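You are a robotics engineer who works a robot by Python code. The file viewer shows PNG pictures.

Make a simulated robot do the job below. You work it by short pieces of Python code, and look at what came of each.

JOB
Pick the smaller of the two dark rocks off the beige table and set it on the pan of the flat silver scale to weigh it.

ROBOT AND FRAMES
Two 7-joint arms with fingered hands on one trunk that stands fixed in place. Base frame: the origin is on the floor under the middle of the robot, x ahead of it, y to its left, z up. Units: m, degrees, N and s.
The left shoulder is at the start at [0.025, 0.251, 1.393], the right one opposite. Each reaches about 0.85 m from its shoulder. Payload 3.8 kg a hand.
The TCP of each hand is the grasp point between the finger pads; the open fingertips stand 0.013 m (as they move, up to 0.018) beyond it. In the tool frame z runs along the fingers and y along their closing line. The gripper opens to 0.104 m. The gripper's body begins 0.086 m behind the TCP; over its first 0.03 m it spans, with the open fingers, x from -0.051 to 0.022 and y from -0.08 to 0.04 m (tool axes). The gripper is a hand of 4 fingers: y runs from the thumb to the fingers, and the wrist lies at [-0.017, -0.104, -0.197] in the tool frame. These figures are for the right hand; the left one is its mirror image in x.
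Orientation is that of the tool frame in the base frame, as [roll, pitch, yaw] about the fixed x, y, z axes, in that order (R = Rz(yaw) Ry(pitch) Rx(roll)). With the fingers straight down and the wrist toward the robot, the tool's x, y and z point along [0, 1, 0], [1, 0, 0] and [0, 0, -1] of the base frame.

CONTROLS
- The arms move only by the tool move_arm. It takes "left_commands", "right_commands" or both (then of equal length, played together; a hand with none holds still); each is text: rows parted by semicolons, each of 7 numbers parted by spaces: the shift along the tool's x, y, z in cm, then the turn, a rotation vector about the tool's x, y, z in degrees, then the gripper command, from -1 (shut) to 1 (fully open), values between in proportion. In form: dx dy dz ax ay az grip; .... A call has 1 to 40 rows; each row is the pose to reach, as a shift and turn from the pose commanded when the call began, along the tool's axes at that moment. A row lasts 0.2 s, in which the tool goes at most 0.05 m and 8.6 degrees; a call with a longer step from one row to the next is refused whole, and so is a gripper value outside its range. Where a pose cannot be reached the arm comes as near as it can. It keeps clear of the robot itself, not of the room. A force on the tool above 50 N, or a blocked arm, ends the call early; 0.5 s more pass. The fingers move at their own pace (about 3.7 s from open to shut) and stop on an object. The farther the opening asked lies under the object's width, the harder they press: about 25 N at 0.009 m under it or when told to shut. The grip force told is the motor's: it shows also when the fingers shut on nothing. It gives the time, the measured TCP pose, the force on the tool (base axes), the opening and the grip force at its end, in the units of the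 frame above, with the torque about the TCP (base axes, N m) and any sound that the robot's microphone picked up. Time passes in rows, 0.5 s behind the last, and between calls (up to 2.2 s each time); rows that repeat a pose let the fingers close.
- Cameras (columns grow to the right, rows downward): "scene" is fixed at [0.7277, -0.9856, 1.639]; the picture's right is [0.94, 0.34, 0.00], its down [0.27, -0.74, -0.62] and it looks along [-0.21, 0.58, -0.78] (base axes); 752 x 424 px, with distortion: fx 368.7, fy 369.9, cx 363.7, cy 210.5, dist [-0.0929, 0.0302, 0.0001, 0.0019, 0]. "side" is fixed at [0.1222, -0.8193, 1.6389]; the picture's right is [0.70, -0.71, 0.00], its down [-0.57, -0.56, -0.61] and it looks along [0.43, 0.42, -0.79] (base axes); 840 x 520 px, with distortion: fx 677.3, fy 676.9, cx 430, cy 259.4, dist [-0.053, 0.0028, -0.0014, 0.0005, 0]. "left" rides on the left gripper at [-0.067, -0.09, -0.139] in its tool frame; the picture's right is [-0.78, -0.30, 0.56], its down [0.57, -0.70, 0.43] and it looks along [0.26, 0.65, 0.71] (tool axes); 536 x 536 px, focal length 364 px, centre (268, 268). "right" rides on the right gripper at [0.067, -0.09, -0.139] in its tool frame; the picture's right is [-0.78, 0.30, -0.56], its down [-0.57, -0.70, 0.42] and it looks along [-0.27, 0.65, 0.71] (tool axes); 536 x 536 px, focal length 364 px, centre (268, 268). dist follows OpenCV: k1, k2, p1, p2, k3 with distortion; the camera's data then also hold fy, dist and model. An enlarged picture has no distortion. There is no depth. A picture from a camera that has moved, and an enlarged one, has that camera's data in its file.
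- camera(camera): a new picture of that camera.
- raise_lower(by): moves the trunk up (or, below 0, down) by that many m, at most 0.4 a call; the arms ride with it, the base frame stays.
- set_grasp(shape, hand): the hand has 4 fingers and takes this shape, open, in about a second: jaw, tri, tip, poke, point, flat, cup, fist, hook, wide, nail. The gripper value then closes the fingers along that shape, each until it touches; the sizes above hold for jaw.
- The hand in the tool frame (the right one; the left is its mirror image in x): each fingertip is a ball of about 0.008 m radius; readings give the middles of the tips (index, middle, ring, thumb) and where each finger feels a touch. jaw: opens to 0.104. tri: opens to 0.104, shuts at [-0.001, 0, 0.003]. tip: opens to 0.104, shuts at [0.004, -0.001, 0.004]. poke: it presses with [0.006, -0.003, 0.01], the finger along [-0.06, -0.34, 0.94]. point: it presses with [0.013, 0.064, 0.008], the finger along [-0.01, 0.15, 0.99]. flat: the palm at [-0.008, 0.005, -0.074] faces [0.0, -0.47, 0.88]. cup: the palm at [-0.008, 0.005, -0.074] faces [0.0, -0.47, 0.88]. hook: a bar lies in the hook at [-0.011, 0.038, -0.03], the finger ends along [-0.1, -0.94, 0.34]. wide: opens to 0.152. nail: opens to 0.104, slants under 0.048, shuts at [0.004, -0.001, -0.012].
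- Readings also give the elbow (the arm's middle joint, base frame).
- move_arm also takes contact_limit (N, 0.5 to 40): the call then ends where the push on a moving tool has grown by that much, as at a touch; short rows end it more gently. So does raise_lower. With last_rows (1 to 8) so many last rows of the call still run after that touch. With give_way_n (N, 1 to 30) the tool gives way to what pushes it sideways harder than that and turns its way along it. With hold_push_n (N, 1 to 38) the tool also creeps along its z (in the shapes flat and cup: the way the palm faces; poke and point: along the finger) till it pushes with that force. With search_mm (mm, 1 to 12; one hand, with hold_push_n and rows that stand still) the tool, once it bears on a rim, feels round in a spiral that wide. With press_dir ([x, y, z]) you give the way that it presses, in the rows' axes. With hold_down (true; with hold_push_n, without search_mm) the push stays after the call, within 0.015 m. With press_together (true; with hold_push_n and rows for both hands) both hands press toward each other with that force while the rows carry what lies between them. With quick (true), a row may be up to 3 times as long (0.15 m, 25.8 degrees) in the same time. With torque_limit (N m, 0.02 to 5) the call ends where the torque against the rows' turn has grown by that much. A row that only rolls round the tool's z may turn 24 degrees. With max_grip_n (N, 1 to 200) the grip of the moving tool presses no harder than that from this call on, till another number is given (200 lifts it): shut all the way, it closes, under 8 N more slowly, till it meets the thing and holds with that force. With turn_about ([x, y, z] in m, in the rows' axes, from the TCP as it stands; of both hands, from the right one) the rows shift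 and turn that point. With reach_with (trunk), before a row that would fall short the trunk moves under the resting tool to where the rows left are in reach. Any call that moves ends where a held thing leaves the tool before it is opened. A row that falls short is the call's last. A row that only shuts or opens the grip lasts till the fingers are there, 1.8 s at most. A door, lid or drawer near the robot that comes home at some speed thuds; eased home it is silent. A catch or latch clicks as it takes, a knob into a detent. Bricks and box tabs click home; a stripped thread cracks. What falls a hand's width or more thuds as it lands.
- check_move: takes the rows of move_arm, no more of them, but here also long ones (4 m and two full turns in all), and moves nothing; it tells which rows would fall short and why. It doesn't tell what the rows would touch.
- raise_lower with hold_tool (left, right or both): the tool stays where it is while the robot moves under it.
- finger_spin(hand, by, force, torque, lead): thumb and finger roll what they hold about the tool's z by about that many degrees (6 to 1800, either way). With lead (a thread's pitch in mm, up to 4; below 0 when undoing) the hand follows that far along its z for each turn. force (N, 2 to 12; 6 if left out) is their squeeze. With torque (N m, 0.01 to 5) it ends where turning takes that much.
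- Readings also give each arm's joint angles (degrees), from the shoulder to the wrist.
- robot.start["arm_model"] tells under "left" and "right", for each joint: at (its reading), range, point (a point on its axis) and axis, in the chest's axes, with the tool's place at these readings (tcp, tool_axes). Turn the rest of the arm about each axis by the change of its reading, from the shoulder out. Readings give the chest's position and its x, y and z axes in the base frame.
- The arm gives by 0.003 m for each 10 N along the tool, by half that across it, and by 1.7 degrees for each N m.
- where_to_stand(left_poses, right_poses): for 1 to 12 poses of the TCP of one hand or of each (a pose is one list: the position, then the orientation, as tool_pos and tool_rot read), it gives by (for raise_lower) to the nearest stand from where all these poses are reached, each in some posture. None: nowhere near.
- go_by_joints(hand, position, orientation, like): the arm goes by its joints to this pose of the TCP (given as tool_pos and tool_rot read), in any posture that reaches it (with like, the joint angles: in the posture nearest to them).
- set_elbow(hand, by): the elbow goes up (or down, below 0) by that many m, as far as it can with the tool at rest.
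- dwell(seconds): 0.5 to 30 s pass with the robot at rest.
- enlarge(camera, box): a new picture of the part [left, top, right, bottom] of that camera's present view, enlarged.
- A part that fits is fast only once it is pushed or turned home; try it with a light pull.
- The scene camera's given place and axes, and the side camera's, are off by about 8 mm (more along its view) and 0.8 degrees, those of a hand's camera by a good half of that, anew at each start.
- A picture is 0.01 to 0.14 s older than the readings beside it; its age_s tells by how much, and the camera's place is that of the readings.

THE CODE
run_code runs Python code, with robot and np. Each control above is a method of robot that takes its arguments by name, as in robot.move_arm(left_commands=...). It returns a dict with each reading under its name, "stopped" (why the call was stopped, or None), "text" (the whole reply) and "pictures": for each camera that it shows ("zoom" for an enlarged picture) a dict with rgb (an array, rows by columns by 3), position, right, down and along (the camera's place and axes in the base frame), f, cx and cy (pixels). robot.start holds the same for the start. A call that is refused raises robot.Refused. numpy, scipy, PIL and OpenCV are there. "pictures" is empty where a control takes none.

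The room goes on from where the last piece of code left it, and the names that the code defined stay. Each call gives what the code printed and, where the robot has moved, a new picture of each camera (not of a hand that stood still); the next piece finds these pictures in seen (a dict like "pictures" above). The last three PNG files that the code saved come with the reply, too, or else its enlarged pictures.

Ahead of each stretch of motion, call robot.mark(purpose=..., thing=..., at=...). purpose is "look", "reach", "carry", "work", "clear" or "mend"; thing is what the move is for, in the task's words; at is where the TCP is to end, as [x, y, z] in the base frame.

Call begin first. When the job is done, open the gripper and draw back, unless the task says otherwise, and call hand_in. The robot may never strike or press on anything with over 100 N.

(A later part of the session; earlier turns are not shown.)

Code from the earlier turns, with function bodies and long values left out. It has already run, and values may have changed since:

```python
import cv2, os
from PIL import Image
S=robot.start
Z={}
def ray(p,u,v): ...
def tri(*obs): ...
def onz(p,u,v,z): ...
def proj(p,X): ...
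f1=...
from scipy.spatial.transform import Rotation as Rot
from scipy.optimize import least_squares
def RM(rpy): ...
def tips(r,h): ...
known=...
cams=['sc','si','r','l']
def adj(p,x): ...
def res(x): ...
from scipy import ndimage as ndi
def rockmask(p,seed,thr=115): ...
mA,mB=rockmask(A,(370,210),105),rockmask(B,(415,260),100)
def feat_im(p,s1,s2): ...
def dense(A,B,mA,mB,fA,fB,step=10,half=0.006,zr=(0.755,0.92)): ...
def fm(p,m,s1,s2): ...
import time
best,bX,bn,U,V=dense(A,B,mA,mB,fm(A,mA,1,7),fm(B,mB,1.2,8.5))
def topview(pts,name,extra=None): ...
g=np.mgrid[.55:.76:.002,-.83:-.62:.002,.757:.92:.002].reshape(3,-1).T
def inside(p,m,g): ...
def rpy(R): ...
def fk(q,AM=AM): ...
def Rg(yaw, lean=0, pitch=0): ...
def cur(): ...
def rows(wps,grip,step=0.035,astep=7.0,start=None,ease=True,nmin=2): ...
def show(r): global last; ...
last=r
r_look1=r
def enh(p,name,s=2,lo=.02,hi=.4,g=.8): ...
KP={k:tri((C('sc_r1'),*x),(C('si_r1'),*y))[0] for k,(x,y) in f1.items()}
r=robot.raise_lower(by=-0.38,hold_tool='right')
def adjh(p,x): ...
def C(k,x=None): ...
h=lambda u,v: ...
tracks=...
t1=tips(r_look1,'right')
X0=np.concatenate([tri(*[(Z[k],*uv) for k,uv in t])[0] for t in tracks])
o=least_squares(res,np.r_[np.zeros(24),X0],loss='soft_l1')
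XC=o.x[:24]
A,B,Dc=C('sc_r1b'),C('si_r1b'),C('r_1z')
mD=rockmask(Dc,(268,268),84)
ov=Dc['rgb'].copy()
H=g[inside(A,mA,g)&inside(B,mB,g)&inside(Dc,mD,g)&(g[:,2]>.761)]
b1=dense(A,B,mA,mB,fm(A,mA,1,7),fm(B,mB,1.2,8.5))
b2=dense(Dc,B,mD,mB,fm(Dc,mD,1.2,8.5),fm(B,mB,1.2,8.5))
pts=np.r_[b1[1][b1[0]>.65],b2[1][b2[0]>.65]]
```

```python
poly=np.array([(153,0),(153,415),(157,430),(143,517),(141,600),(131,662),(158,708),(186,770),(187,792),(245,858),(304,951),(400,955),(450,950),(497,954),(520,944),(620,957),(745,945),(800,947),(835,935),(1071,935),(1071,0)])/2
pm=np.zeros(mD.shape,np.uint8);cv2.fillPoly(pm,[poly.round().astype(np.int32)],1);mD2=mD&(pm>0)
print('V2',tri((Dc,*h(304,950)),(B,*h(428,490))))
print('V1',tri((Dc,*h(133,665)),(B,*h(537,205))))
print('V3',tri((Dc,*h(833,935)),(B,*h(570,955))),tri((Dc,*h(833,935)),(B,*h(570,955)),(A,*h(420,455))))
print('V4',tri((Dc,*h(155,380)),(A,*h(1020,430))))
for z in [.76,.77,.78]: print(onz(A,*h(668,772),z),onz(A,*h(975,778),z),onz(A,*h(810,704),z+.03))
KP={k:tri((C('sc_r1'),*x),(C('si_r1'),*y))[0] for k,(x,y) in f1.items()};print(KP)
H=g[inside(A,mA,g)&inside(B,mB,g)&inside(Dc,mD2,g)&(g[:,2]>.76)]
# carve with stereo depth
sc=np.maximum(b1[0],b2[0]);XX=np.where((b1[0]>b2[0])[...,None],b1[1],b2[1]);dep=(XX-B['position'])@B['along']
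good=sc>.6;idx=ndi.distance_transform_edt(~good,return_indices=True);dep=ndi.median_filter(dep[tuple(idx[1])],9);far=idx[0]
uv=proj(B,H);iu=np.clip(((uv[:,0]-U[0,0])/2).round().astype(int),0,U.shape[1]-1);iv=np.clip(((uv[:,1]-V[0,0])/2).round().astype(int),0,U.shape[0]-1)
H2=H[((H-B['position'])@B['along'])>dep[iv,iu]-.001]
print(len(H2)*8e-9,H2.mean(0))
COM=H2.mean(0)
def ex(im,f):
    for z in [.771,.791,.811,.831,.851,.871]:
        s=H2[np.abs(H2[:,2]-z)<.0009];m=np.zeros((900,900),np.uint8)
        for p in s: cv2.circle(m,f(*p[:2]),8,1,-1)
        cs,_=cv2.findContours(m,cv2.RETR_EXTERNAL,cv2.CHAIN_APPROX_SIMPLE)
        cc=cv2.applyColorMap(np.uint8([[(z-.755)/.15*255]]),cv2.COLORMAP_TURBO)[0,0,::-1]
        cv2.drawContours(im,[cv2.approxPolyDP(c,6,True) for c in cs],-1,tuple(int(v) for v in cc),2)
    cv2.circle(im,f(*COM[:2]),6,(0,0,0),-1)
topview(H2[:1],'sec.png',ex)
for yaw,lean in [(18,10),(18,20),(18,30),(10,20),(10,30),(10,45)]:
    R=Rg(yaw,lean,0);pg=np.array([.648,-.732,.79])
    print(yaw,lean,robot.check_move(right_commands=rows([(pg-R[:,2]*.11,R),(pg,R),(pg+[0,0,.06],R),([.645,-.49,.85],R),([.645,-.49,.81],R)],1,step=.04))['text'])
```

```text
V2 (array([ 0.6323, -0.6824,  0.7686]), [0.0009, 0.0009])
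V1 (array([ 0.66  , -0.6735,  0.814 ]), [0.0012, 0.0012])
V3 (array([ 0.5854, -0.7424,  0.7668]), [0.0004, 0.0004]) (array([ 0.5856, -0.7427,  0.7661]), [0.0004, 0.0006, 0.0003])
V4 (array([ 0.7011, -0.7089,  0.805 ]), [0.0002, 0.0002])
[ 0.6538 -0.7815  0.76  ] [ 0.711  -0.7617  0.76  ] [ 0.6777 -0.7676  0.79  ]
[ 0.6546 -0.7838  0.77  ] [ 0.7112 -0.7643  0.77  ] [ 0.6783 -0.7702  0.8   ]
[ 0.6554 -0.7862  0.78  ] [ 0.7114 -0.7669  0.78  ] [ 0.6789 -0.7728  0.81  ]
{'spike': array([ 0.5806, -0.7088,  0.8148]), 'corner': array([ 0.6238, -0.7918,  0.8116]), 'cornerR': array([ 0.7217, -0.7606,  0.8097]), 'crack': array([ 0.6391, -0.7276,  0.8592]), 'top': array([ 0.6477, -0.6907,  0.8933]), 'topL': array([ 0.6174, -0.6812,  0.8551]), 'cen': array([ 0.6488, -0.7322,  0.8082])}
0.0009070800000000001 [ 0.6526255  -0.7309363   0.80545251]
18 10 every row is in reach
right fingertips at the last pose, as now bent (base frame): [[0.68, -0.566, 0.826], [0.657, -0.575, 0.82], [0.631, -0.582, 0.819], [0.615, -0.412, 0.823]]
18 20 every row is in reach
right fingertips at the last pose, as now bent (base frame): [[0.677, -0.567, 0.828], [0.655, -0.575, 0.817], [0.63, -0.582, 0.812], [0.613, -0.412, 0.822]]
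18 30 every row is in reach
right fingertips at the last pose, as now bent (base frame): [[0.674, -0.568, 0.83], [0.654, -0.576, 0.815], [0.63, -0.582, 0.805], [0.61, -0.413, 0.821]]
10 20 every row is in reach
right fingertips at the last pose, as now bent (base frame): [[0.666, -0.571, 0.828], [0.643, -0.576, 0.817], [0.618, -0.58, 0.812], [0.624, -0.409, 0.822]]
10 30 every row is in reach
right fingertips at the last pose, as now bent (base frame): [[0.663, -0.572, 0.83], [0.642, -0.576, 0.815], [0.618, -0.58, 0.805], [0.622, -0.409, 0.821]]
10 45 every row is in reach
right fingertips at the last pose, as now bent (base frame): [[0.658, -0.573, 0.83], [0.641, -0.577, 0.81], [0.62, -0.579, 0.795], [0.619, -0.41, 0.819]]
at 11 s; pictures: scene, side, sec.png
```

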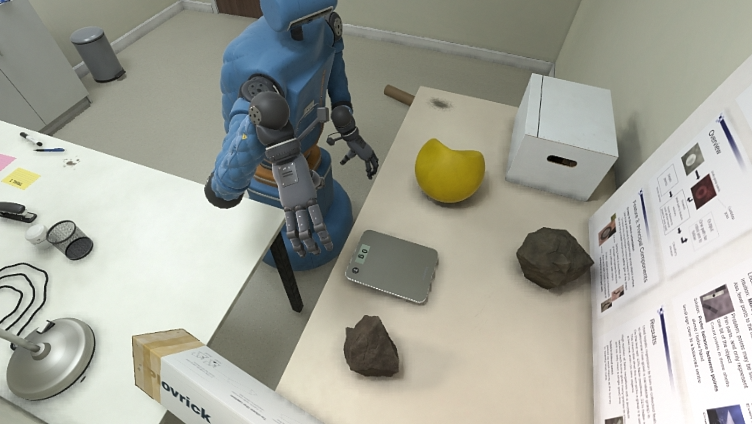

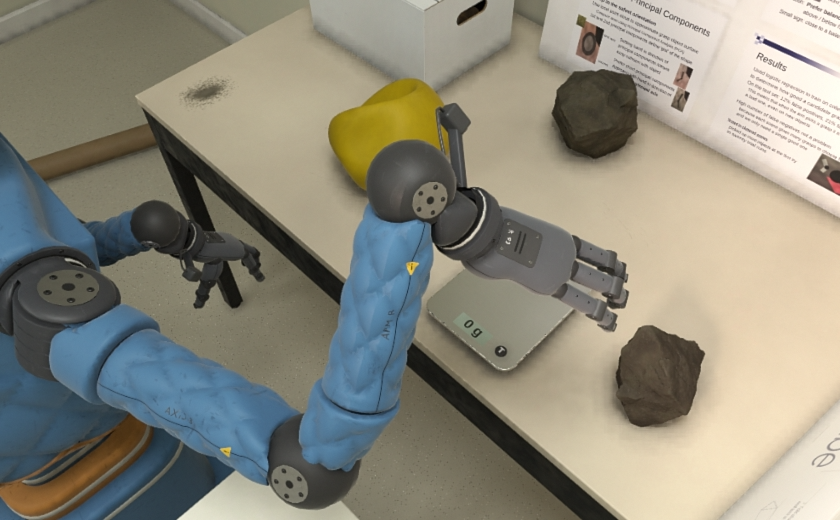

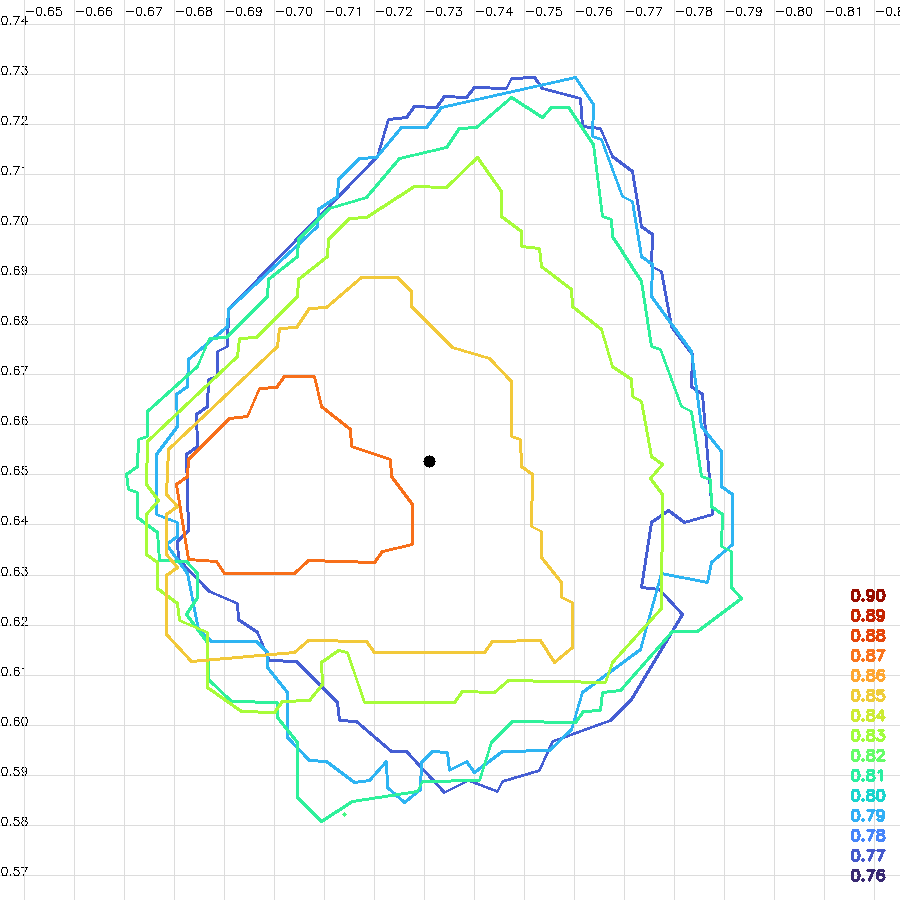

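```python
Rl=RM(S['left_tool_rot']);pl=np.array(S['left_tool_pos'])
J={}
for k,(x,y) in {'t3':((262,267),(237,377)),'t2':((274,215),(235,269)),'t1':((303,140),(222,105)),'i1':((410,183),(437,60)),'i2':((430,280),(547,183)),'i3':((446,328),(597,238))}.items():
    X,e=tri((C('sc_hl'),*x),(C('si_hl'),*y));J[k]=(Rl.T@(X-pl))*[-1,1,1];print(k,J[k].round(4),e)
from scipy.spatial import cKDTree
T=cKDTree(H2)
def caps():
    z0=lambda v:np.array([0,v[1],v[2]])
    c=[('tb',J['t1'],z0(J['t2'])+[J['t1'][0]*.5,0,0],.0155),('tm',z0(J['t2']),z0(J['t3']),.011),('tt',z0(J['t3']),np.array([0,-.06,.001]),.008)]
    for n,x in [('i',.012),('m',-.011),('r',-.035)]:
        X=np.array([x,0,0])
        c+=[(n+'1',z0(J['i1'])+X,z0(J['i2'])+X,.011),(n+'2',z0(J['i2'])+X,z0(J['i3'])+X,.0095),(n+'t',z0(J['i3'])+X,np.array([x,.06,.003]),.008)]
    return c
def clear(p,R):
    o={}
    for n,a,b,rr in caps():
        P_=p+(a+np.linspace(0,1,12)[:,None]*(b-a))@R.T;o[n]=round((T.query(P_)[0].min()-rr)*1000)
    L=(H2-p)@R;m=(L[:,0]>-.051)&(L[:,0]<.025)
    o['palm']=round(((L[m]-[-.008,.005,-.074])@[0,-.47,.88]).min()*1000)
    return o
for lean in [15,30,40,50]:
    for pit in [0,8]:
        R=Rg(17,lean,pit);print(lean,pit,clear(np.array([.653,-.7315,.803]),R))
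```

```text
t3 [ 0.013  -0.0543 -0.0207] [0.0005, 0.0005]
t2 [ 0.0175 -0.0435 -0.053 ] [0.0006, 0.0006]
t1 [ 0.0127 -0.0272 -0.0921] [0.0013, 0.0013]
i1 [ 0.0138  0.0296 -0.0798] [0.0003, 0.0003]
i2 [ 0.0221  0.0435 -0.0369] [0.0007, 0.0007]
i3 [ 0.0212  0.0523 -0.0126] [0.0011, 0.0011]
15 0 {'tb': -15, 'tm': -10, 'tt': -7, 'i1': -1, 'i2': -6, 'it': -3, 'm1': -5, 'm2': -9, 'mt': -6, 'r1': -5, 'r2': -9, 'rt': -5, 'palm': 8}
15 8 {'tb': -15, 'tm': -11, 'tt': -7, 'i1': -1, 'i2': -6, 'it': -4, 'm1': -4, 'm2': -9, 'mt': -7, 'r1': -4, 'r2': -9, 'rt': -7, 'palm': 4}
30 0 {'tb': -15, 'tm': -10, 'tt': -7, 'i1': -3, 'i2': -6, 'it': -3, 'm1': -8, 'm2': -8, 'mt': -6, 'r1': -8, 'r2': -9, 'rt': -5, 'palm': 4}
30 8 {'tb': -15, 'tm': -11, 'tt': -6, 'i1': -2, 'i2': -6, 'it': -4, 'm1': -8, 'm2': -9, 'mt': -7, 'r1': -7, 'r2': -9, 'rt': -5, 'palm': 3}
40 0 {'tb': -14, 'tm': -11, 'tt': -5, 'i1': -3, 'i2': -6, 'it': -3, 'm1': -10, 'm2': -9, 'mt': -7, 'r1': -6, 'r2': -8, 'rt': -6, 'palm': 2}
40 8 {'tb': -15, 'tm': -10, 'tt': -6, 'i1': -3, 'i2': -6, 'it': -4, 'm1': -10, 'm2': -9, 'mt': -7, 'r1': -4, 'r2': -8, 'rt': -5, 'palm': 1}
50 0 {'tb': -11, 'tm': -10, 'tt': -6, 'i1': -5, 'i2': -6, 'it': -4, 'm1': -10, 'm2': -9, 'mt': -7, 'r1': -5, 'r2': -7, 'rt': -6, 'palm': 2}
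50 8 {'tb': -15, 'tm': -11, 'tt': -6, 'i1': -5, 'i2': -7, 'it': -4, 'm1': -10, 'm2': -9, 'mt': -7, 'r1': -1, 'r2': -6, 'rt': -5, 'palm': 0}
at 11 s; pictures: none, as the robot has not moved
```

```python
r_low=last
Z['sc_hw']=robot.enlarge(camera='scene',box=[262,170,350,262])['pictures']['zoom']
Z['si_hw']=robot.enlarge(camera='side',box=[520,225,650,340])['pictures']['zoom']
Z['r_hw']=robot.enlarge(camera='right',box=[150,140,536,536])['pictures']['zoom']
```

```text
at 11 s; pictures: 087_zoom.png, 088_zoom.png, 089_zoom.png
```

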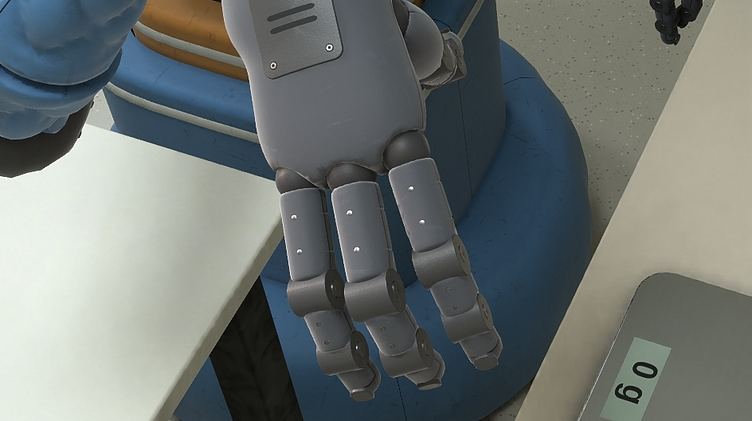

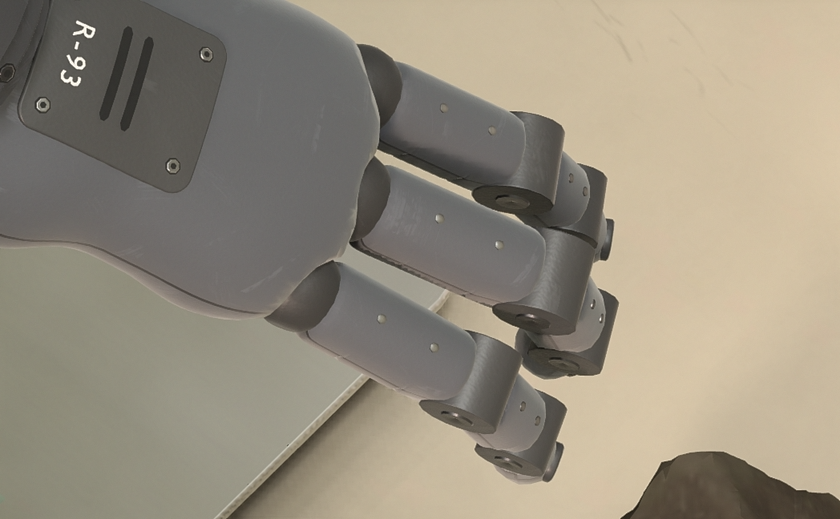

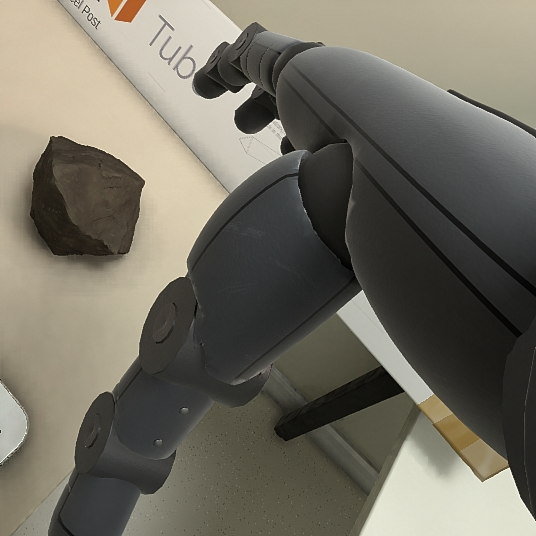

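```python
pr,Rr=cur()
tool=lambda X:(Rr.T@(X-pr)).round(4)
a,b,c=C('sc_hw'),C('si_hw'),C('r_hw')
for k,(x,y) in {'i_a':((411,188),(443,107)),'i_b':((422,222),(492,131)),'i_c':((446,289),(570,178)),'i_d':((452,306),(584,191)),
 'm_a':((349,212),(438,218)),'m_b':((356,249),(498,244)),'m_c':((381,326),(593,303)),'m_d':((390,342),(600,318)),
 'r_a':((293,216),(380,319)),'r_b':((299,251),(433,348)),'r_c':((319,324),(522,406)),'r_d':((325,340),(538,421))}.items():
    X,e=tri((a,*x),(b,*y));print(k,tool(X),e)
def onx(p,u,v,x,pr=pr,Rr=Rr):
    o,d=ray(p,u,v);o=Rr.T@(o-pr);d=Rr.T@d;return (o+d*(x-o[0])/d[0]).round(4)
print('thumb wide',onx(c,165,324,.0175),onx(c,93,433,.013))
p0_,R0_=np.array(S['right_tool_pos']),RM(S['right_tool_rot'])
print('thumb jaw',onx(C('r_0'),264,371,.0175,p0_,R0_),onx(C('r_0'),218,425,.013,p0_,R0_))
print('index wide',tri((c,243,41),(a,463,254)),tool(tri((c,243,41),(a,463,254))[0]),tool(tri((c,216,56),(a,486,311))[0]))
for k,(x,y) in {'ib':((407,152),(368,84)),'mb':((352,183),(355,196)),'rb':((297,186),(303,296)),'i2':((438,262),(525,160)),'m2':((372,296),(548,275)),'r2':((312,293),(475,372)),'m3':((403,355),(578,325)),'r3':((341,355),(522,425))}.items():
    X,e=tri((a,*x),(b,*y));print(k,tool(X),e)
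```

```text
i_a [ 0.0106  0.0448 -0.0779] [0.0, 0.0]
i_b [ 0.0111  0.0558 -0.0698] [0.0001, 0.0001]
i_c [ 0.012   0.0747 -0.0505] [0.0001, 0.0001]
i_d [ 0.0117  0.0787 -0.0448] [0.0003, 0.0003]
m_a [-0.014   0.0497 -0.0806] [0.0, 0.0]
m_b [-0.014   0.0627 -0.0742] [0.0001, 0.0001]
m_c [-0.0142  0.0852 -0.0531] [0.0001, 0.0001]
m_d [-0.0145  0.0878 -0.0452] [0.0003, 0.0003]
r_a [-0.0379  0.0438 -0.0811] [0.0001, 0.0001]
r_b [-0.0388  0.0555 -0.0739] [0.0001, 0.0001]
r_c [-0.0403  0.0765 -0.0539] [0.0, 0.0]
r_d [-0.0408  0.0806 -0.0482] [0.0002, 0.0002]
thumb wide [ 0.0175 -0.0511 -0.0625] [ 0.013  -0.0696 -0.0375]
thumb jaw [ 0.0175 -0.0432 -0.0512] [ 0.013  -0.0547 -0.022 ]
index wide (array([ 0.5323, -0.656 ,  1.1195]), [0.0002, 0.0002]) [ 0.0204  0.0633 -0.0539] [ 0.0201  0.0764 -0.0326]
ib [ 0.0103  0.0289 -0.0807] [0.0, 0.0]
mb [-0.0139  0.033  -0.0783] [0.0008, 0.0008]
rb [-0.0374  0.028  -0.08  ] [0.0002, 0.0002]
i2 [ 0.0113  0.0648 -0.0556] [0.0005, 0.0005]
m2 [-0.0138  0.0752 -0.0604] [0.0008, 0.0008]
r2 [-0.0389  0.066  -0.0615] [0.0011, 0.0011]
m3 [-0.0145  0.0855 -0.0328] [0.0009, 0.0009]
r3 [-0.04    0.0792 -0.0355] [0.0009, 0.0009]
at 11 s; pictures: none, as the robot has not moved
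```

```python
from scipy.spatial import ConvexHull
from scipy.optimize import linprog
pp=pts[T.query(pts)[0]<.003]
vs=np.array([[.6323,-.6824,.7686],[.66,-.6735,.814],[.5856,-.7427,.7661],[.7011,-.7089,.805],[.6542,-.7826,.765],[.7111,-.763,.765],[.655,-.688,.768],[.70,-.72,.77],[.587,-.732,.765],[.64,-.69,.761],[.6,-.745,.761],[.70,-.755,.761],[.6475,-.692,.887]]+[KP[k] for k in['spike','corner','cornerR','topL']])
hull=ConvexHull(np.r_[pp,vs]);E=hull.equations
o3=np.array([.50,-.88,.70]);dx=.002;shp=(150,150,130)
G3=(np.mgrid[:150,:150,:130].reshape(3,-1).T*dx+o3)
bb=((G3>[.57,-.80,.755])&(G3<[.735,-.66,.9])).all(1)
inh=np.zeros(len(G3),bool);ii=np.nonzero(bb)[0]
for s in np.array_split(ii,40): inh[s]=(G3[s]@E[:,:3].T+E[:,3]).max(1)<0.0005
inv=np.zeros(len(G3),bool);inv[ii]=T.query(G3[ii])[0]<.0016
def mk(m):
    m=m.reshape(shp);return ndi.gaussian_filter(np.where(m,-ndi.distance_transform_edt(m)+.5,ndi.distance_transform_edt(~m)-.5)*dx,1.2)
SD=[mk(inh),mk(inh&inv)]
COM=G3[inh&inv].mean(0);print(inh.sum()*8e-9,(inh&inv).sum()*8e-9,COM)
def sdf(F,X): return ndi.map_coordinates(F,((X.reshape(-1,3)-o3)/dx).T,order=1,mode='nearest').reshape(X.shape[:-1])
FW={'t':([[0,-.026,-.098],[0,-.0511,-.0625],[0,-.0696,-.0375],[0,-.0842,-.0137]],[[0,-.026,-.098],[0,-.0433,-.052],[0,-.0545,-.0213],[0,-.06,.001]],[.016,.0125,.0098,.0088]),
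'i':([[.012,.028,-.081],[.013,.064,-.055],[.014,.0764,-.0326],[.0153,.0833,-.0152]],[[.012,.028,-.081],[.012,.046,-.039],[.012,.054,-.014],[.012,.059,.003]],[.011,.0098,.0088,.008]),
'm':([[-.012,.032,-.08],[-.011,.075,-.06],[-.011,.0855,-.033],[-.01,.0847,-.0129]],[[-.012,.032,-.08],[-.011,.063,-.044],[-.011,.065,-.015],[-.011,.06,.004]],[.011,.0098,.0088,.008]),
'r':([[-.035,.027,-.082],[-.036,.066,-.061],[-.037,.079,-.0355],[-.0373,.0831,-.0175]],[[-.035,.027,-.082],[-.035,.055,-.047],[-.035,.06,-.019],[-.035,.06,0]],[.011,.0098,.0088,.008])}
CH={}
for k,(w,j,rad) in FW.items():
    w,j=np.array(w),np.array(j);cs=[w+(j-w)*t for t in np.linspace(0,1,25)]
    for a in np.arange(1,30)*.7:
        cs.append(j[0]+(j-j[0])@Rot.from_euler('x',a*(-1 if k=='t' else 1),degrees=True).as_matrix().T)
    cs=np.array(cs);s=np.linspace(0,3,22)
    CH[k]=(np.stack([np.stack([np.interp(s,range(4),c[:,d]) for d in range(3)],1) for c in cs]),np.interp(s,range(4),rad))
palm=np.array([[x,y,-.074+.534*(y-.005)] for x in np.linspace(-.045,.02,8) for y in np.linspace(-.06,.015,10)])
def grasp(p,R,F,mu=.7,verbose=False):
    cl=sdf(F,p+palm@R.T).min();cons=[];zmin=9;ocl=9
    for k,(c,rad) in CH.items():
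        X=p+c@R.T;d=sdf(F,X)-rad;dm=d.min(1);ocl=min(ocl,dm[0])
        hit=np.nonzero(dm<0)[0]
        i=hit[0] if len(hit) else len(dm)-1
        zmin=min(zmin,(X[:i+1,:,2]-rad).min())
        if not len(hit): continue
        j=d[i].argmin();x=X[i,j];n=np.array([sdf(F,x+e*.002)-sdf(F,x-e*.002) for e in np.eye(3)]);n/=np.linalg.norm(n)
        cons.append((k,x-n*rad[j],n,X[i,0],j/7,c[i,-1]))
    if verbose:
        for k,x,n,b,j,tp in cons: print(k,x.round(3),n.round(2),round(j,1),tp.round(3))
    if min(cl,ocl)<.0 or zmin<.764 or len(cons)<3: return 0,cl,ocl,zmin
    W=[];Au=np.zeros((len(cons),8*len(cons)+1));bu=[]
    for m,(k,x,n,b,j,tp) in enumerate(cons):
        t1=np.cross(n,[0,0,1.]);t1/=np.linalg.norm(t1);t2=np.cross(n,t1)
        for q,a in enumerate(np.arange(8)*np.pi/4):
            f=-n+mu*(np.cos(a)*t1+np.sin(a)*t2);W.append(np.r_[f,np.cross(x-COM,f)*20])
            Au[m,8*m+q]=1
        bu.append(25 if k=='t' else 10)
    W.append([0,0,-1,0,0,0])
    s=linprog(np.r_[np.zeros(len(W)-1),-1],A_ub=Au,b_ub=bu,A_eq=np.array(W).T,b_eq=np.zeros(6))
    return -s.fun,cl,ocl,zmin
rng=np.random.default_rng(0)
def score(v,n=4):
    p=v[:3];R=Rg(*v[3:]);w=p+R@[-.017,-.104,-.197]
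    if np.linalg.norm(w-[.12,-.25,1.007])>.605 or w[2]<.86: return -1
    s0=grasp(p,R,SD[1])
    if s0[0]<=0 or min(s0[1:3])<.003: return 0
    return np.mean([s0[0]]+[grasp(p+rng.normal(0,.002,3),R,SD[i%2])[0] for i in range(n)])
mu_=np.array([.645,-.73,.815,20,30,10]);sg=np.array([.012,.01,.014,20,22,14]);t0=time.time()
cov=np.diag(sg**2)
for it in range(7):
    Vv=rng.multivariate_normal(mu_,cov,900 if it==0 else 220);ss=np.array([score(v) for v in Vv]);e=np.argsort(-ss)[:28]
    mu_=Vv[e].mean(0);cov=np.cov(Vv[e].T)+np.diag((sg*.08)**2);print(it,ss[e].mean().round(1),mu_.round(3),np.sqrt(np.diag(cov)).round(3),round(time.time()-t0))
for F in SD: print(grasp(mu_[:3],Rg(*mu_[3:]),F,verbose=True))
```

```text
0.000885336 0.00083376 [ 0.64866279 -0.73062642  0.80793301]
0 13.1 [ 0.643 -0.724  0.816  5.915 42.563 25.621] [8.0000e-03 7.0000e-03 9.0000e-03 1.4705e+01 1.4682e+01 8.2920e+00] 4
1 17.4 [ 0.643 -0.722  0.814  9.865 43.304 26.161] [4.000e-03 4.000e-03 6.000e-03 6.847e+00 1.239e+01 5.617e+00] 8
2 19.1 [ 0.643 -0.721  0.813 11.706 43.592 26.333] [3.0000e-03 4.0000e-03 4.0000e-03 4.2470e+00 1.0617e+01 4.7820e+00] 11
3 20.6 [ 0.644 -0.721  0.812 12.451 52.013 23.245] [2.0000e-03 3.0000e-03 4.0000e-03 4.2530e+00 1.1237e+01 4.4020e+00] 15
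4 21.3 [ 0.645 -0.721  0.812 12.216 55.801 21.271] [2.000e-03 2.000e-03 3.000e-03 3.561e+00 8.415e+00 3.501e+00] 18
5 21.6 [ 0.645 -0.72   0.811 12.88  56.654 20.918] [2.000e-03 2.000e-03 3.000e-03 3.306e+00 5.887e+00 3.384e+00] 21
6 22.2 [ 0.646 -0.72   0.811 13.607 57.012 21.724] [2.000e-03 2.000e-03 3.000e-03 2.906e+00 5.254e+00 2.958e+00] 25
t [ 0.65  -0.676  0.801] [-0.11  0.99 -0.11] 2.9 [ 0.    -0.055  0.003]
i [ 0.615 -0.763  0.848] [-0.28 -0.71  0.65] 1.3 [ 0.014  0.073 -0.008]
m [ 0.627 -0.789  0.818] [ 0.01 -0.89  0.45] 3.0 [-0.01   0.077 -0.008]
r [ 0.619 -0.785  0.8  ] [-0.56 -0.8  -0.2 ] 3.0 [-0.036  0.07  -0.007]
(22.068052355344033, np.float64(0.014055545347781664), np.float64(0.0070737657744914355), np.float64(0.7892051538140465))
t [ 0.65  -0.676  0.801] [-0.11  0.99 -0.11] 2.9 [ 0.    -0.055  0.003]
i [ 0.615 -0.761  0.848] [-0.26 -0.78  0.57] 1.3 [ 0.014  0.072 -0.007]
m [ 0.627 -0.789  0.818] [ 0.   -0.87  0.5 ] 3.0 [-0.01   0.077 -0.008]
r [ 0.623 -0.786  0.801] [-0.78 -0.4  -0.48] 3.0 [-0.036  0.067 -0.005]
(22.15047157452908, np.float64(0.016239555660597486), np.float64(0.0072348024427720346), np.float64(0.7887134729335173))
at 11 s; pictures: none, as the robot has not moved
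```

```python
PERT=rng.normal(0,.003,(10,3));PERT-=PERT.mean(0)
def score(v):
    p=v[:3];R=Rg(*v[3:]);w=p+R@[-.017,-.104,-.197]
    if np.linalg.norm(w-[.12,-.25,1.007])>.605 or w[2]<.86: return -1
    s0=grasp(p,R,SD[1])
    if s0[0]<=0 or min(s0[1:3])<.004: return 0
    return np.mean([s0[0]]+[grasp(p+d,R,SD[i%2])[0] for i,d in enumerate(PERT)])
bestv={}
for lean in [15,28,38,48]:
    m=np.array([.647,-.722,.812,14,lean,22]);s_=np.array([.006,.004,.006,7,1e-3,6]);cov=np.diag(s_**2)
    for it in range(4):
        Vv=rng.multivariate_normal(m,cov,90);ss=np.array([score(v) for v in Vv]);e=np.argsort(-ss)[:14]
        m=Vv[e].mean(0);cov=np.cov(Vv[e].T)+np.diag((s_*.15)**2)
    bestv[lean]=m;print('==',lean,round(score(m),1),m.round(4).tolist())
    print(grasp(m[:3],Rg(*m[3:]),SD[1],verbose=True),[round(grasp(m[:3],Rg(*m[3:]),F,mu=u)[0],1) for F in SD for u in(.4,1)])
```

```text
== 15 12.9 [0.6469, -0.7185, 0.8189, 12.7913, 15.0002, 29.7731]
t [ 0.645 -0.678  0.791] [-0.1   0.99 -0.12] 3.0 [ 0.    -0.058  0.002]
i [ 0.661 -0.759  0.844] [ 0.06 -0.67  0.74] 2.7 [0.012 0.057 0.004]
m [ 0.641 -0.771  0.837] [ 0.08 -0.62  0.78] 3.0 [-0.011  0.062  0.003]
r [ 0.621 -0.773  0.835] [-0.37 -0.74  0.56] 3.0 [-0.035  0.061 -0.001]
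(12.258097358599178, np.float64(0.004963551990481607), np.float64(0.011885071420417262), np.float64(0.7804726855874035)) [-0.0, 20.7, -0.0, 19.6]
== 28 20.5 [0.6472, -0.7141, 0.8136, 4.197, 27.9999, 25.1761]
t [ 0.652 -0.677  0.8  ] [ 0.08  0.96 -0.26] 2.7 [ 0.    -0.05   0.004]
i [ 0.632 -0.744  0.864] [ 0.11 -0.58  0.8 ] 1.3 [ 0.013  0.069 -0.005]
m [ 0.626 -0.774  0.835] [-0.01 -0.7   0.71] 3.0 [-0.01   0.073 -0.005]
r [ 0.613 -0.77   0.824] [-0.87 -0.49 -0.03] 3.0 [-0.035  0.065 -0.004]
(22.069688775437005, np.float64(0.007506354473878134), np.float64(0.012412132122954469), np.float64(0.7814436304005637)) [9.6, 28.3, 9.8, 30.0]
== 38 19.5 [0.6453, -0.7214, 0.8093, 11.8534, 37.9993, 27.9414]
t [ 0.648 -0.678  0.793] [ 0.04  0.99 -0.16] 2.7 [ 0.    -0.056  0.002]
i [ 0.625 -0.752  0.856] [ 0.07 -0.53  0.84] 1.3 [ 0.013  0.068 -0.004]
m [ 0.628 -0.782  0.826] [-0.02 -0.72  0.69] 3.0 [-0.011  0.071 -0.004]
r [ 0.617 -0.781  0.813] [-0.89 -0.44 -0.11] 3.0 [-0.035  0.063 -0.002]
(21.94770537687992, np.float64(0.013992923072013011), np.float64(0.013712069944070964), np.float64(0.7776845191635962)) [3.8, 30.4, 6.8, 32.7]
== 48 20.3 [0.6476, -0.719, 0.8084, 14.3586, 47.9989, 25.5366]
t [ 0.649 -0.677  0.799] [-0.18  0.97 -0.16] 2.6 [ 0.    -0.054  0.003]
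i [ 0.62  -0.757  0.853] [-0.05 -0.6   0.8 ] 1.3 [ 0.014  0.073 -0.008]
m [ 0.629 -0.785  0.823] [ 0.02 -0.83  0.55] 3.0 [-0.01   0.076 -0.007]
r [ 0.621 -0.786  0.807] [-0.93 -0.34 -0.15] 3.0 [-0.036  0.069 -0.007]
(21.520987490074276, np.float64(0.016444512893201983), np.float64(0.008252194607899242), np.float64(0.781690209245535)) [-0.0, 29.6, -0.0, 34.8]
at 11 s; pictures: none, as the robot has not moved
```

```python
def contacts(p,R,F):
    cl=sdf(F,p+palm@R.T).min();cons=[];zmin=9;ocl=9
    for k,(c,rad) in CH.items():
        X=p+c@R.T;d=sdf(F,X)-rad;dm=d.min(1);ocl=min(ocl,dm[0])
        hit=np.nonzero(dm<0)[0];i=hit[0] if len(hit) else len(dm)-1
        zmin=min(zmin,(X[:i+1,:,2]-rad).min())
        if not len(hit): continue
        j=d[i].argmin();x=X[i,j];gq=sdf(F,x+np.r_[np.eye(3),-np.eye(3)]*.002);n=gq[:3]-gq[3:];n/=np.linalg.norm(n)
        cons.append((k,x-n*rad[j],n,X[i,0],j/7,c[i,-1],i))
    return cons,cl,ocl,zmin
def grasp(p,R,F,mu=.8,verbose=False):
    cons,cl,ocl,zmin=contacts(p,R,F)
    if verbose:
        for k,x,n,b,j,tp,i in cons: print(' ',k,x.round(3),n.round(2),round(j,1),tp.round(3))
    if min(cl,ocl)<-.001 or zmin<.764 or len(cons)<3: return 0,cl,ocl,zmin
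    W=[];Au=np.zeros((len(cons),8*len(cons)+1));bu=[];bl=[]
    for m,(k,x,n,b,j,tp,i) in enumerate(cons):
        t1=np.cross(n,[0,0,1.]);t1/=np.linalg.norm(t1);t2=np.cross(n,t1)
        for q,a in enumerate(np.arange(8)*np.pi/4):
            f=-n+mu*(np.cos(a)*t1+np.sin(a)*t2);W.append(np.r_[f,np.cross(x-COM,f)*20])
            Au[m,8*m+q]=np.cross(x-b,f)@R[:,0]*(-1/.105 if k=='t' else 1/.087)
        bu.append(25 if k=='t' else 10);bl.append(0 if k=='t' else 6.5)
    W.append([0,0,-1,0,0,0])
    s=linprog(np.r_[np.zeros(len(W)-1),-1],A_ub=np.r_[Au,-Au],b_ub=np.r_[bu,-np.array(bl)],A_eq=np.array(W).T,b_eq=np.zeros(6))
    return (-s.fun if s.status==0 else 0.01),round(cl,4),round(ocl,4),round(zmin,4)
for lean,pit in [(25,10),(25,20),(35,10),(35,18),(45,10),(45,18),(60,10),(60,18)]:
    m=np.array([.653,-.722,.803,14,lean,pit]);s_=np.array([.008,.005,.008,8,1e-3,1e-3]);cov=np.diag(s_**2)
    for it in range(4):
        Vv=rng.multivariate_normal(m,cov,250 if it==0 else 70);ss=np.array([score(v) for v in Vv]);e=np.argsort(-ss)[:10]
        m=Vv[e].mean(0);cov=np.cov(Vv[e].T)+np.diag((s_*.15)**2)
    bestv[lean,pit]=m;print('==',lean,pit,round(score(m),1),m.round(4).tolist())
    print(grasp(m[:3],Rg(*m[3:]),SD[1],verbose=True),[round(grasp(m[:3],Rg(*m[3:]),F,mu=u)[0],1) for F in SD for u in(.5,1)])
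```

```text
== 25 10 12.5 [0.6263, -0.7247, 0.798, 19.172, 24.9993, 10.0009]
  t [ 0.604 -0.691  0.829] [-0.68  0.73  0.  ] 1.3 [ 0.    -0.054  0.003]
  i [ 0.646 -0.781  0.827] [ 0.15 -0.83  0.53] 2.4 [ 0.014  0.074 -0.008]
  m [ 0.63  -0.79   0.811] [ 0.25 -0.96  0.1 ] 2.9 [-0.01   0.073 -0.005]
  r [ 0.616 -0.778  0.786] [-0.63 -0.73  0.26] 3.0 [-0.035  0.051  0.003]
(14.730342266655235, np.float64(0.0114), np.float64(0.0077), np.float64(0.7782)) [1.7, 17.1, 0.0, 22.9]
== 25 20 8.9 [0.6398, -0.7187, 0.8131, 1.7432, 24.9998, 20.0005]
  t [ 0.648 -0.678  0.795] [-0.05  0.99 -0.15] 3.0 [ 0.    -0.054  0.003]
  i [ 0.643 -0.774  0.834] [ 0.06 -0.68  0.73] 3.0 [ 0.013  0.065 -0.002]
  m [ 0.623 -0.78   0.829] [-0.28 -0.69  0.66] 3.0 [-0.011  0.071 -0.004]
  r [ 0.608 -0.768  0.813] [-0.78 -0.59  0.21] 3.0 [-0.035  0.056  0.002]
(9.297317510531958, np.float64(0.0108), np.float64(0.0144), np.float64(0.7848)) [5.1, 9.0, 3.2, 12.3]
== 35 10 25.1 [0.6421, -0.7216, 0.7997, 12.5012, 34.9991, 9.9998]
  t [ 0.611 -0.686  0.843] [-0.74  0.68 -0.02] 0.9 [ 0.    -0.064 -0.001]
  i [ 0.621 -0.755  0.855] [-0.1  -0.48  0.87] 0.6 [ 0.014  0.074 -0.008]
  m [ 0.633 -0.789  0.813] [ 0.3  -0.95  0.12] 2.7 [-0.01   0.074 -0.006]
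  r [ 0.626 -0.784  0.792] [-0.75 -0.55 -0.35] 3.0 [-0.035  0.062 -0.001]
(43.543469585205116, np.float64(0.0084), np.float64(0.0047), np.float64(0.7815)) [2.7, 38.4, 0.0, 50.9]
== 35 18 26.3 [0.6441, -0.7266, 0.8017, 13.2269, 35.0006, 18.0002]
  t [ 0.613 -0.685  0.84 ] [-0.59  0.8  -0.14] 0.9 [ 0.    -0.067 -0.003]
  i [ 0.623 -0.754  0.855] [-0.02 -0.49  0.87] 0.7 [ 0.013  0.069 -0.005]
  m [ 0.633 -0.788  0.816] [ 0.24 -0.93  0.27] 2.9 [-0.011  0.07  -0.003]
  r [ 0.622 -0.787  0.803] [-0.74 -0.59 -0.34] 2.9 [-0.035  0.062 -0.001]
(31.518318807641332, np.float64(0.0097), np.float64(0.0056), np.float64(0.7785)) [0.0, 29.9, 0.0, 43.0]
== 45 10 37.3 [0.649, -0.7235, 0.8056, 8.4416, 44.9992, 9.9991]
  t [ 0.613 -0.685  0.845] [-0.72  0.69 -0.07] 0.9 [ 0.    -0.071 -0.006]
  i [ 0.619 -0.759  0.852] [-0.03 -0.65  0.76] 0.7 [ 0.014  0.071 -0.006]
  m [ 0.632 -0.789  0.814] [ 0.26 -0.94  0.22] 2.6 [-0.01   0.072 -0.004]
  r [ 0.628 -0.787  0.794] [-0.63 -0.69 -0.36] 3.0 [-0.036  0.066 -0.004]
(50.924157635588315, np.float64(0.0117), np.float64(0.005), np.float64(0.7835)) [0.0, 60.2, 0.0, 67.2]
== 45 18 36.6 [0.649, -0.7284, 0.804, 10.5586, 45.0, 18.0]
  t [ 0.613 -0.686  0.838] [-0.53  0.84 -0.11] 0.9 [ 0.    -0.07  -0.005]
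  i [ 0.617 -0.758  0.853] [-0.18 -0.48  0.86] 0.7 [ 0.014  0.071 -0.006]
  m [ 0.631 -0.789  0.815] [ 0.22 -0.94  0.27] 2.7 [-0.011  0.069 -0.002]
  r [ 0.627 -0.787  0.796] [-0.65 -0.67 -0.37] 3.0 [-0.035  0.061 -0.001]
(47.365550205695754, np.float64(0.0114), np.float64(0.0048), np.float64(0.7833)) [0.0, 44.3, 0.0, 60.9]
== 60 10 25.1 [0.6429, -0.7242, 0.8078, 10.5735, 59.9991, 10.0006]
  t [ 0.607 -0.69   0.828] [-0.52  0.85 -0.1 ] 1.1 [ 0.    -0.059  0.001]
  i [ 0.627 -0.776  0.832] [-0.02 -0.71  0.7 ] 1.7 [ 0.013  0.069 -0.005]
  m [ 0.629 -0.791  0.81 ] [ 0.16 -0.99  0.03] 2.7 [-0.01   0.073 -0.005]
  r [ 0.63  -0.786  0.788] [-0.57 -0.65 -0.49] 3.0 [-0.035  0.064 -0.003]
(33.856819163563884, np.float64(0.0192), np.float64(0.0104), np.float64(0.7762)) [9.4, 34.8, 13.7, 52.3]
== 60 18 24.9 [0.6542, -0.7275, 0.8128, 7.1172, 60.0005, 18.0003]
  t [ 0.619 -0.682  0.834] [-0.48  0.86 -0.16] 1.0 [ 0.    -0.069 -0.005]
  i [ 0.613 -0.76   0.85 ] [-0.49 -0.59  0.64] 0.9 [ 0.014  0.071 -0.006]
  m [ 0.629 -0.789  0.816] [ 0.13 -0.92  0.38] 2.7 [-0.011  0.071 -0.004]
  r [ 0.627 -0.788  0.797] [-0.54 -0.76 -0.35] 3.0 [-0.036  0.067 -0.005]
(27.800127595871963, np.float64(0.0105), np.float64(0.0068), np.float64(0.7867)) [7.2, 40.0, 0.0, 43.2]
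at 11 s; pictures: none, as the robot has not moved
```

```python
def sect(p,R,name,F=SD[1]):
    cons,cl,ocl,zmin=contacts(p,R,F);cd={c[0]:c for c in cons};ims=[]
    for k in 'timr':
        c,rad=CH[k];x=c[24,-1,0];sc_=2200
        yy,zz=np.meshgrid((np.arange(440)-220)/sc_,(np.arange(440)-280)/sc_)
        X=p+np.stack([np.full_like(yy,x),yy,zz],-1)@R.T
        im=np.full((440,440,3),255,np.uint8);im[X[...,2]<.761]=(230,220,190);im[sdf(SD[0],X)<0]=(190,190,190);im[sdf(F,X)<0]=(130,120,110)
        f=lambda q:(int(220+q[1]*sc_),int(280+q[2]*sc_))
        for j in range(22):
            cv2.circle(im,f(c[0,j]),int(rad[j]*sc_),(150,200,255),1)
            if k in cd: cv2.circle(im,f(c[cd[k][6],j]),int(rad[j]*sc_),(0,0,255),1)
        if k in cd: cv2.circle(im,f(R.T@(cd[k][1]-p)),4,(255,0,0),-1)
        cv2.line(im,f(palm[0]),f(palm[9]),(0,0,0),2);cv2.circle(im,f(R.T@(COM-p)),4,(0,200,0),-1);cv2.putText(im,k,(10,30),0,1,(0,0,0))
        ims.append(im)
    return np.hstack(ims)
out=[]
for v in [(.654,-.722,.804,14,25,16),(.655,-.722,.803,14,35,16),(.657,-.722,.803,14,45,16)]:
    p=np.array(v[:3]);R=Rg(*v[3:]);print(v);print(grasp(p,R,SD[1],verbose=True),grasp(p,R,SD[0]));out.append(sect(p,R,''))
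Image.fromarray(np.vstack(out)).save('s.png')
```

```text
(0.654, -0.722, 0.804, 14, 25, 16)
  t [ 0.619 -0.682  0.857] [-0.37  0.85  0.36] 0.6 [ 0.    -0.084 -0.014]
  i [ 0.665 -0.772  0.831] [ 0.27 -0.7   0.67] 2.4 [ 0.013  0.067 -0.003]
  m [ 0.649 -0.783  0.817] [ 0.3  -0.93  0.2 ] 3.0 [-0.011  0.069 -0.002]
  r [ 0.626 -0.79   0.815] [-0.06 -0.94  0.33] 2.9 [-0.036  0.073 -0.009]
(0.01, np.float64(-0.0), np.float64(-0.0008), np.float64(0.7861)) (0.01, np.float64(-0.0005), np.float64(-0.0008), np.float64(0.7861))
(0.655, -0.722, 0.803, 14, 35, 16)
  t [ 0.615 -0.682  0.853] [-0.71  0.69  0.14] 0.6 [ 0.    -0.084 -0.014]
  i [ 0.631 -0.744  0.864] [-0.32 -0.52  0.79] 0.4 [ 0.014  0.073 -0.008]
  m [ 0.643 -0.784  0.82 ] [ 0.29 -0.93  0.23] 2.6 [-0.011  0.07  -0.003]
  r [ 0.624 -0.79   0.813] [-0.39 -0.92  0.09] 2.6 [-0.036  0.074 -0.011]
(1.771948361908446, np.float64(0.0028), np.float64(-0.0001), np.float64(0.786)) (0.01, np.float64(0.0009), np.float64(-0.0001), np.float64(0.786))
(0.657, -0.722, 0.803, 14, 45, 16)
  t [ 0.613 -0.684  0.844] [-0.65  0.75 -0.11] 0.7 [ 0.    -0.075 -0.008]
  i [ 0.622 -0.754  0.855] [-0.1  -0.46  0.88] 0.6 [ 0.015  0.078 -0.011]
  m [ 0.61  -0.76   0.846] [-0.8  -0.41  0.44] 0.4 [-0.01   0.074 -0.006]
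  r [ 0.624 -0.79   0.807] [-0.48 -0.87 -0.11] 2.4 [-0.036  0.074 -0.011]
(0.01, np.float64(0.005), np.float64(0.002), np.float64(0.7851)) (0.01, np.float64(0.0026), np.float64(0.0004), np.float64(0.7856))
at 11 s; pictures: s.png
```

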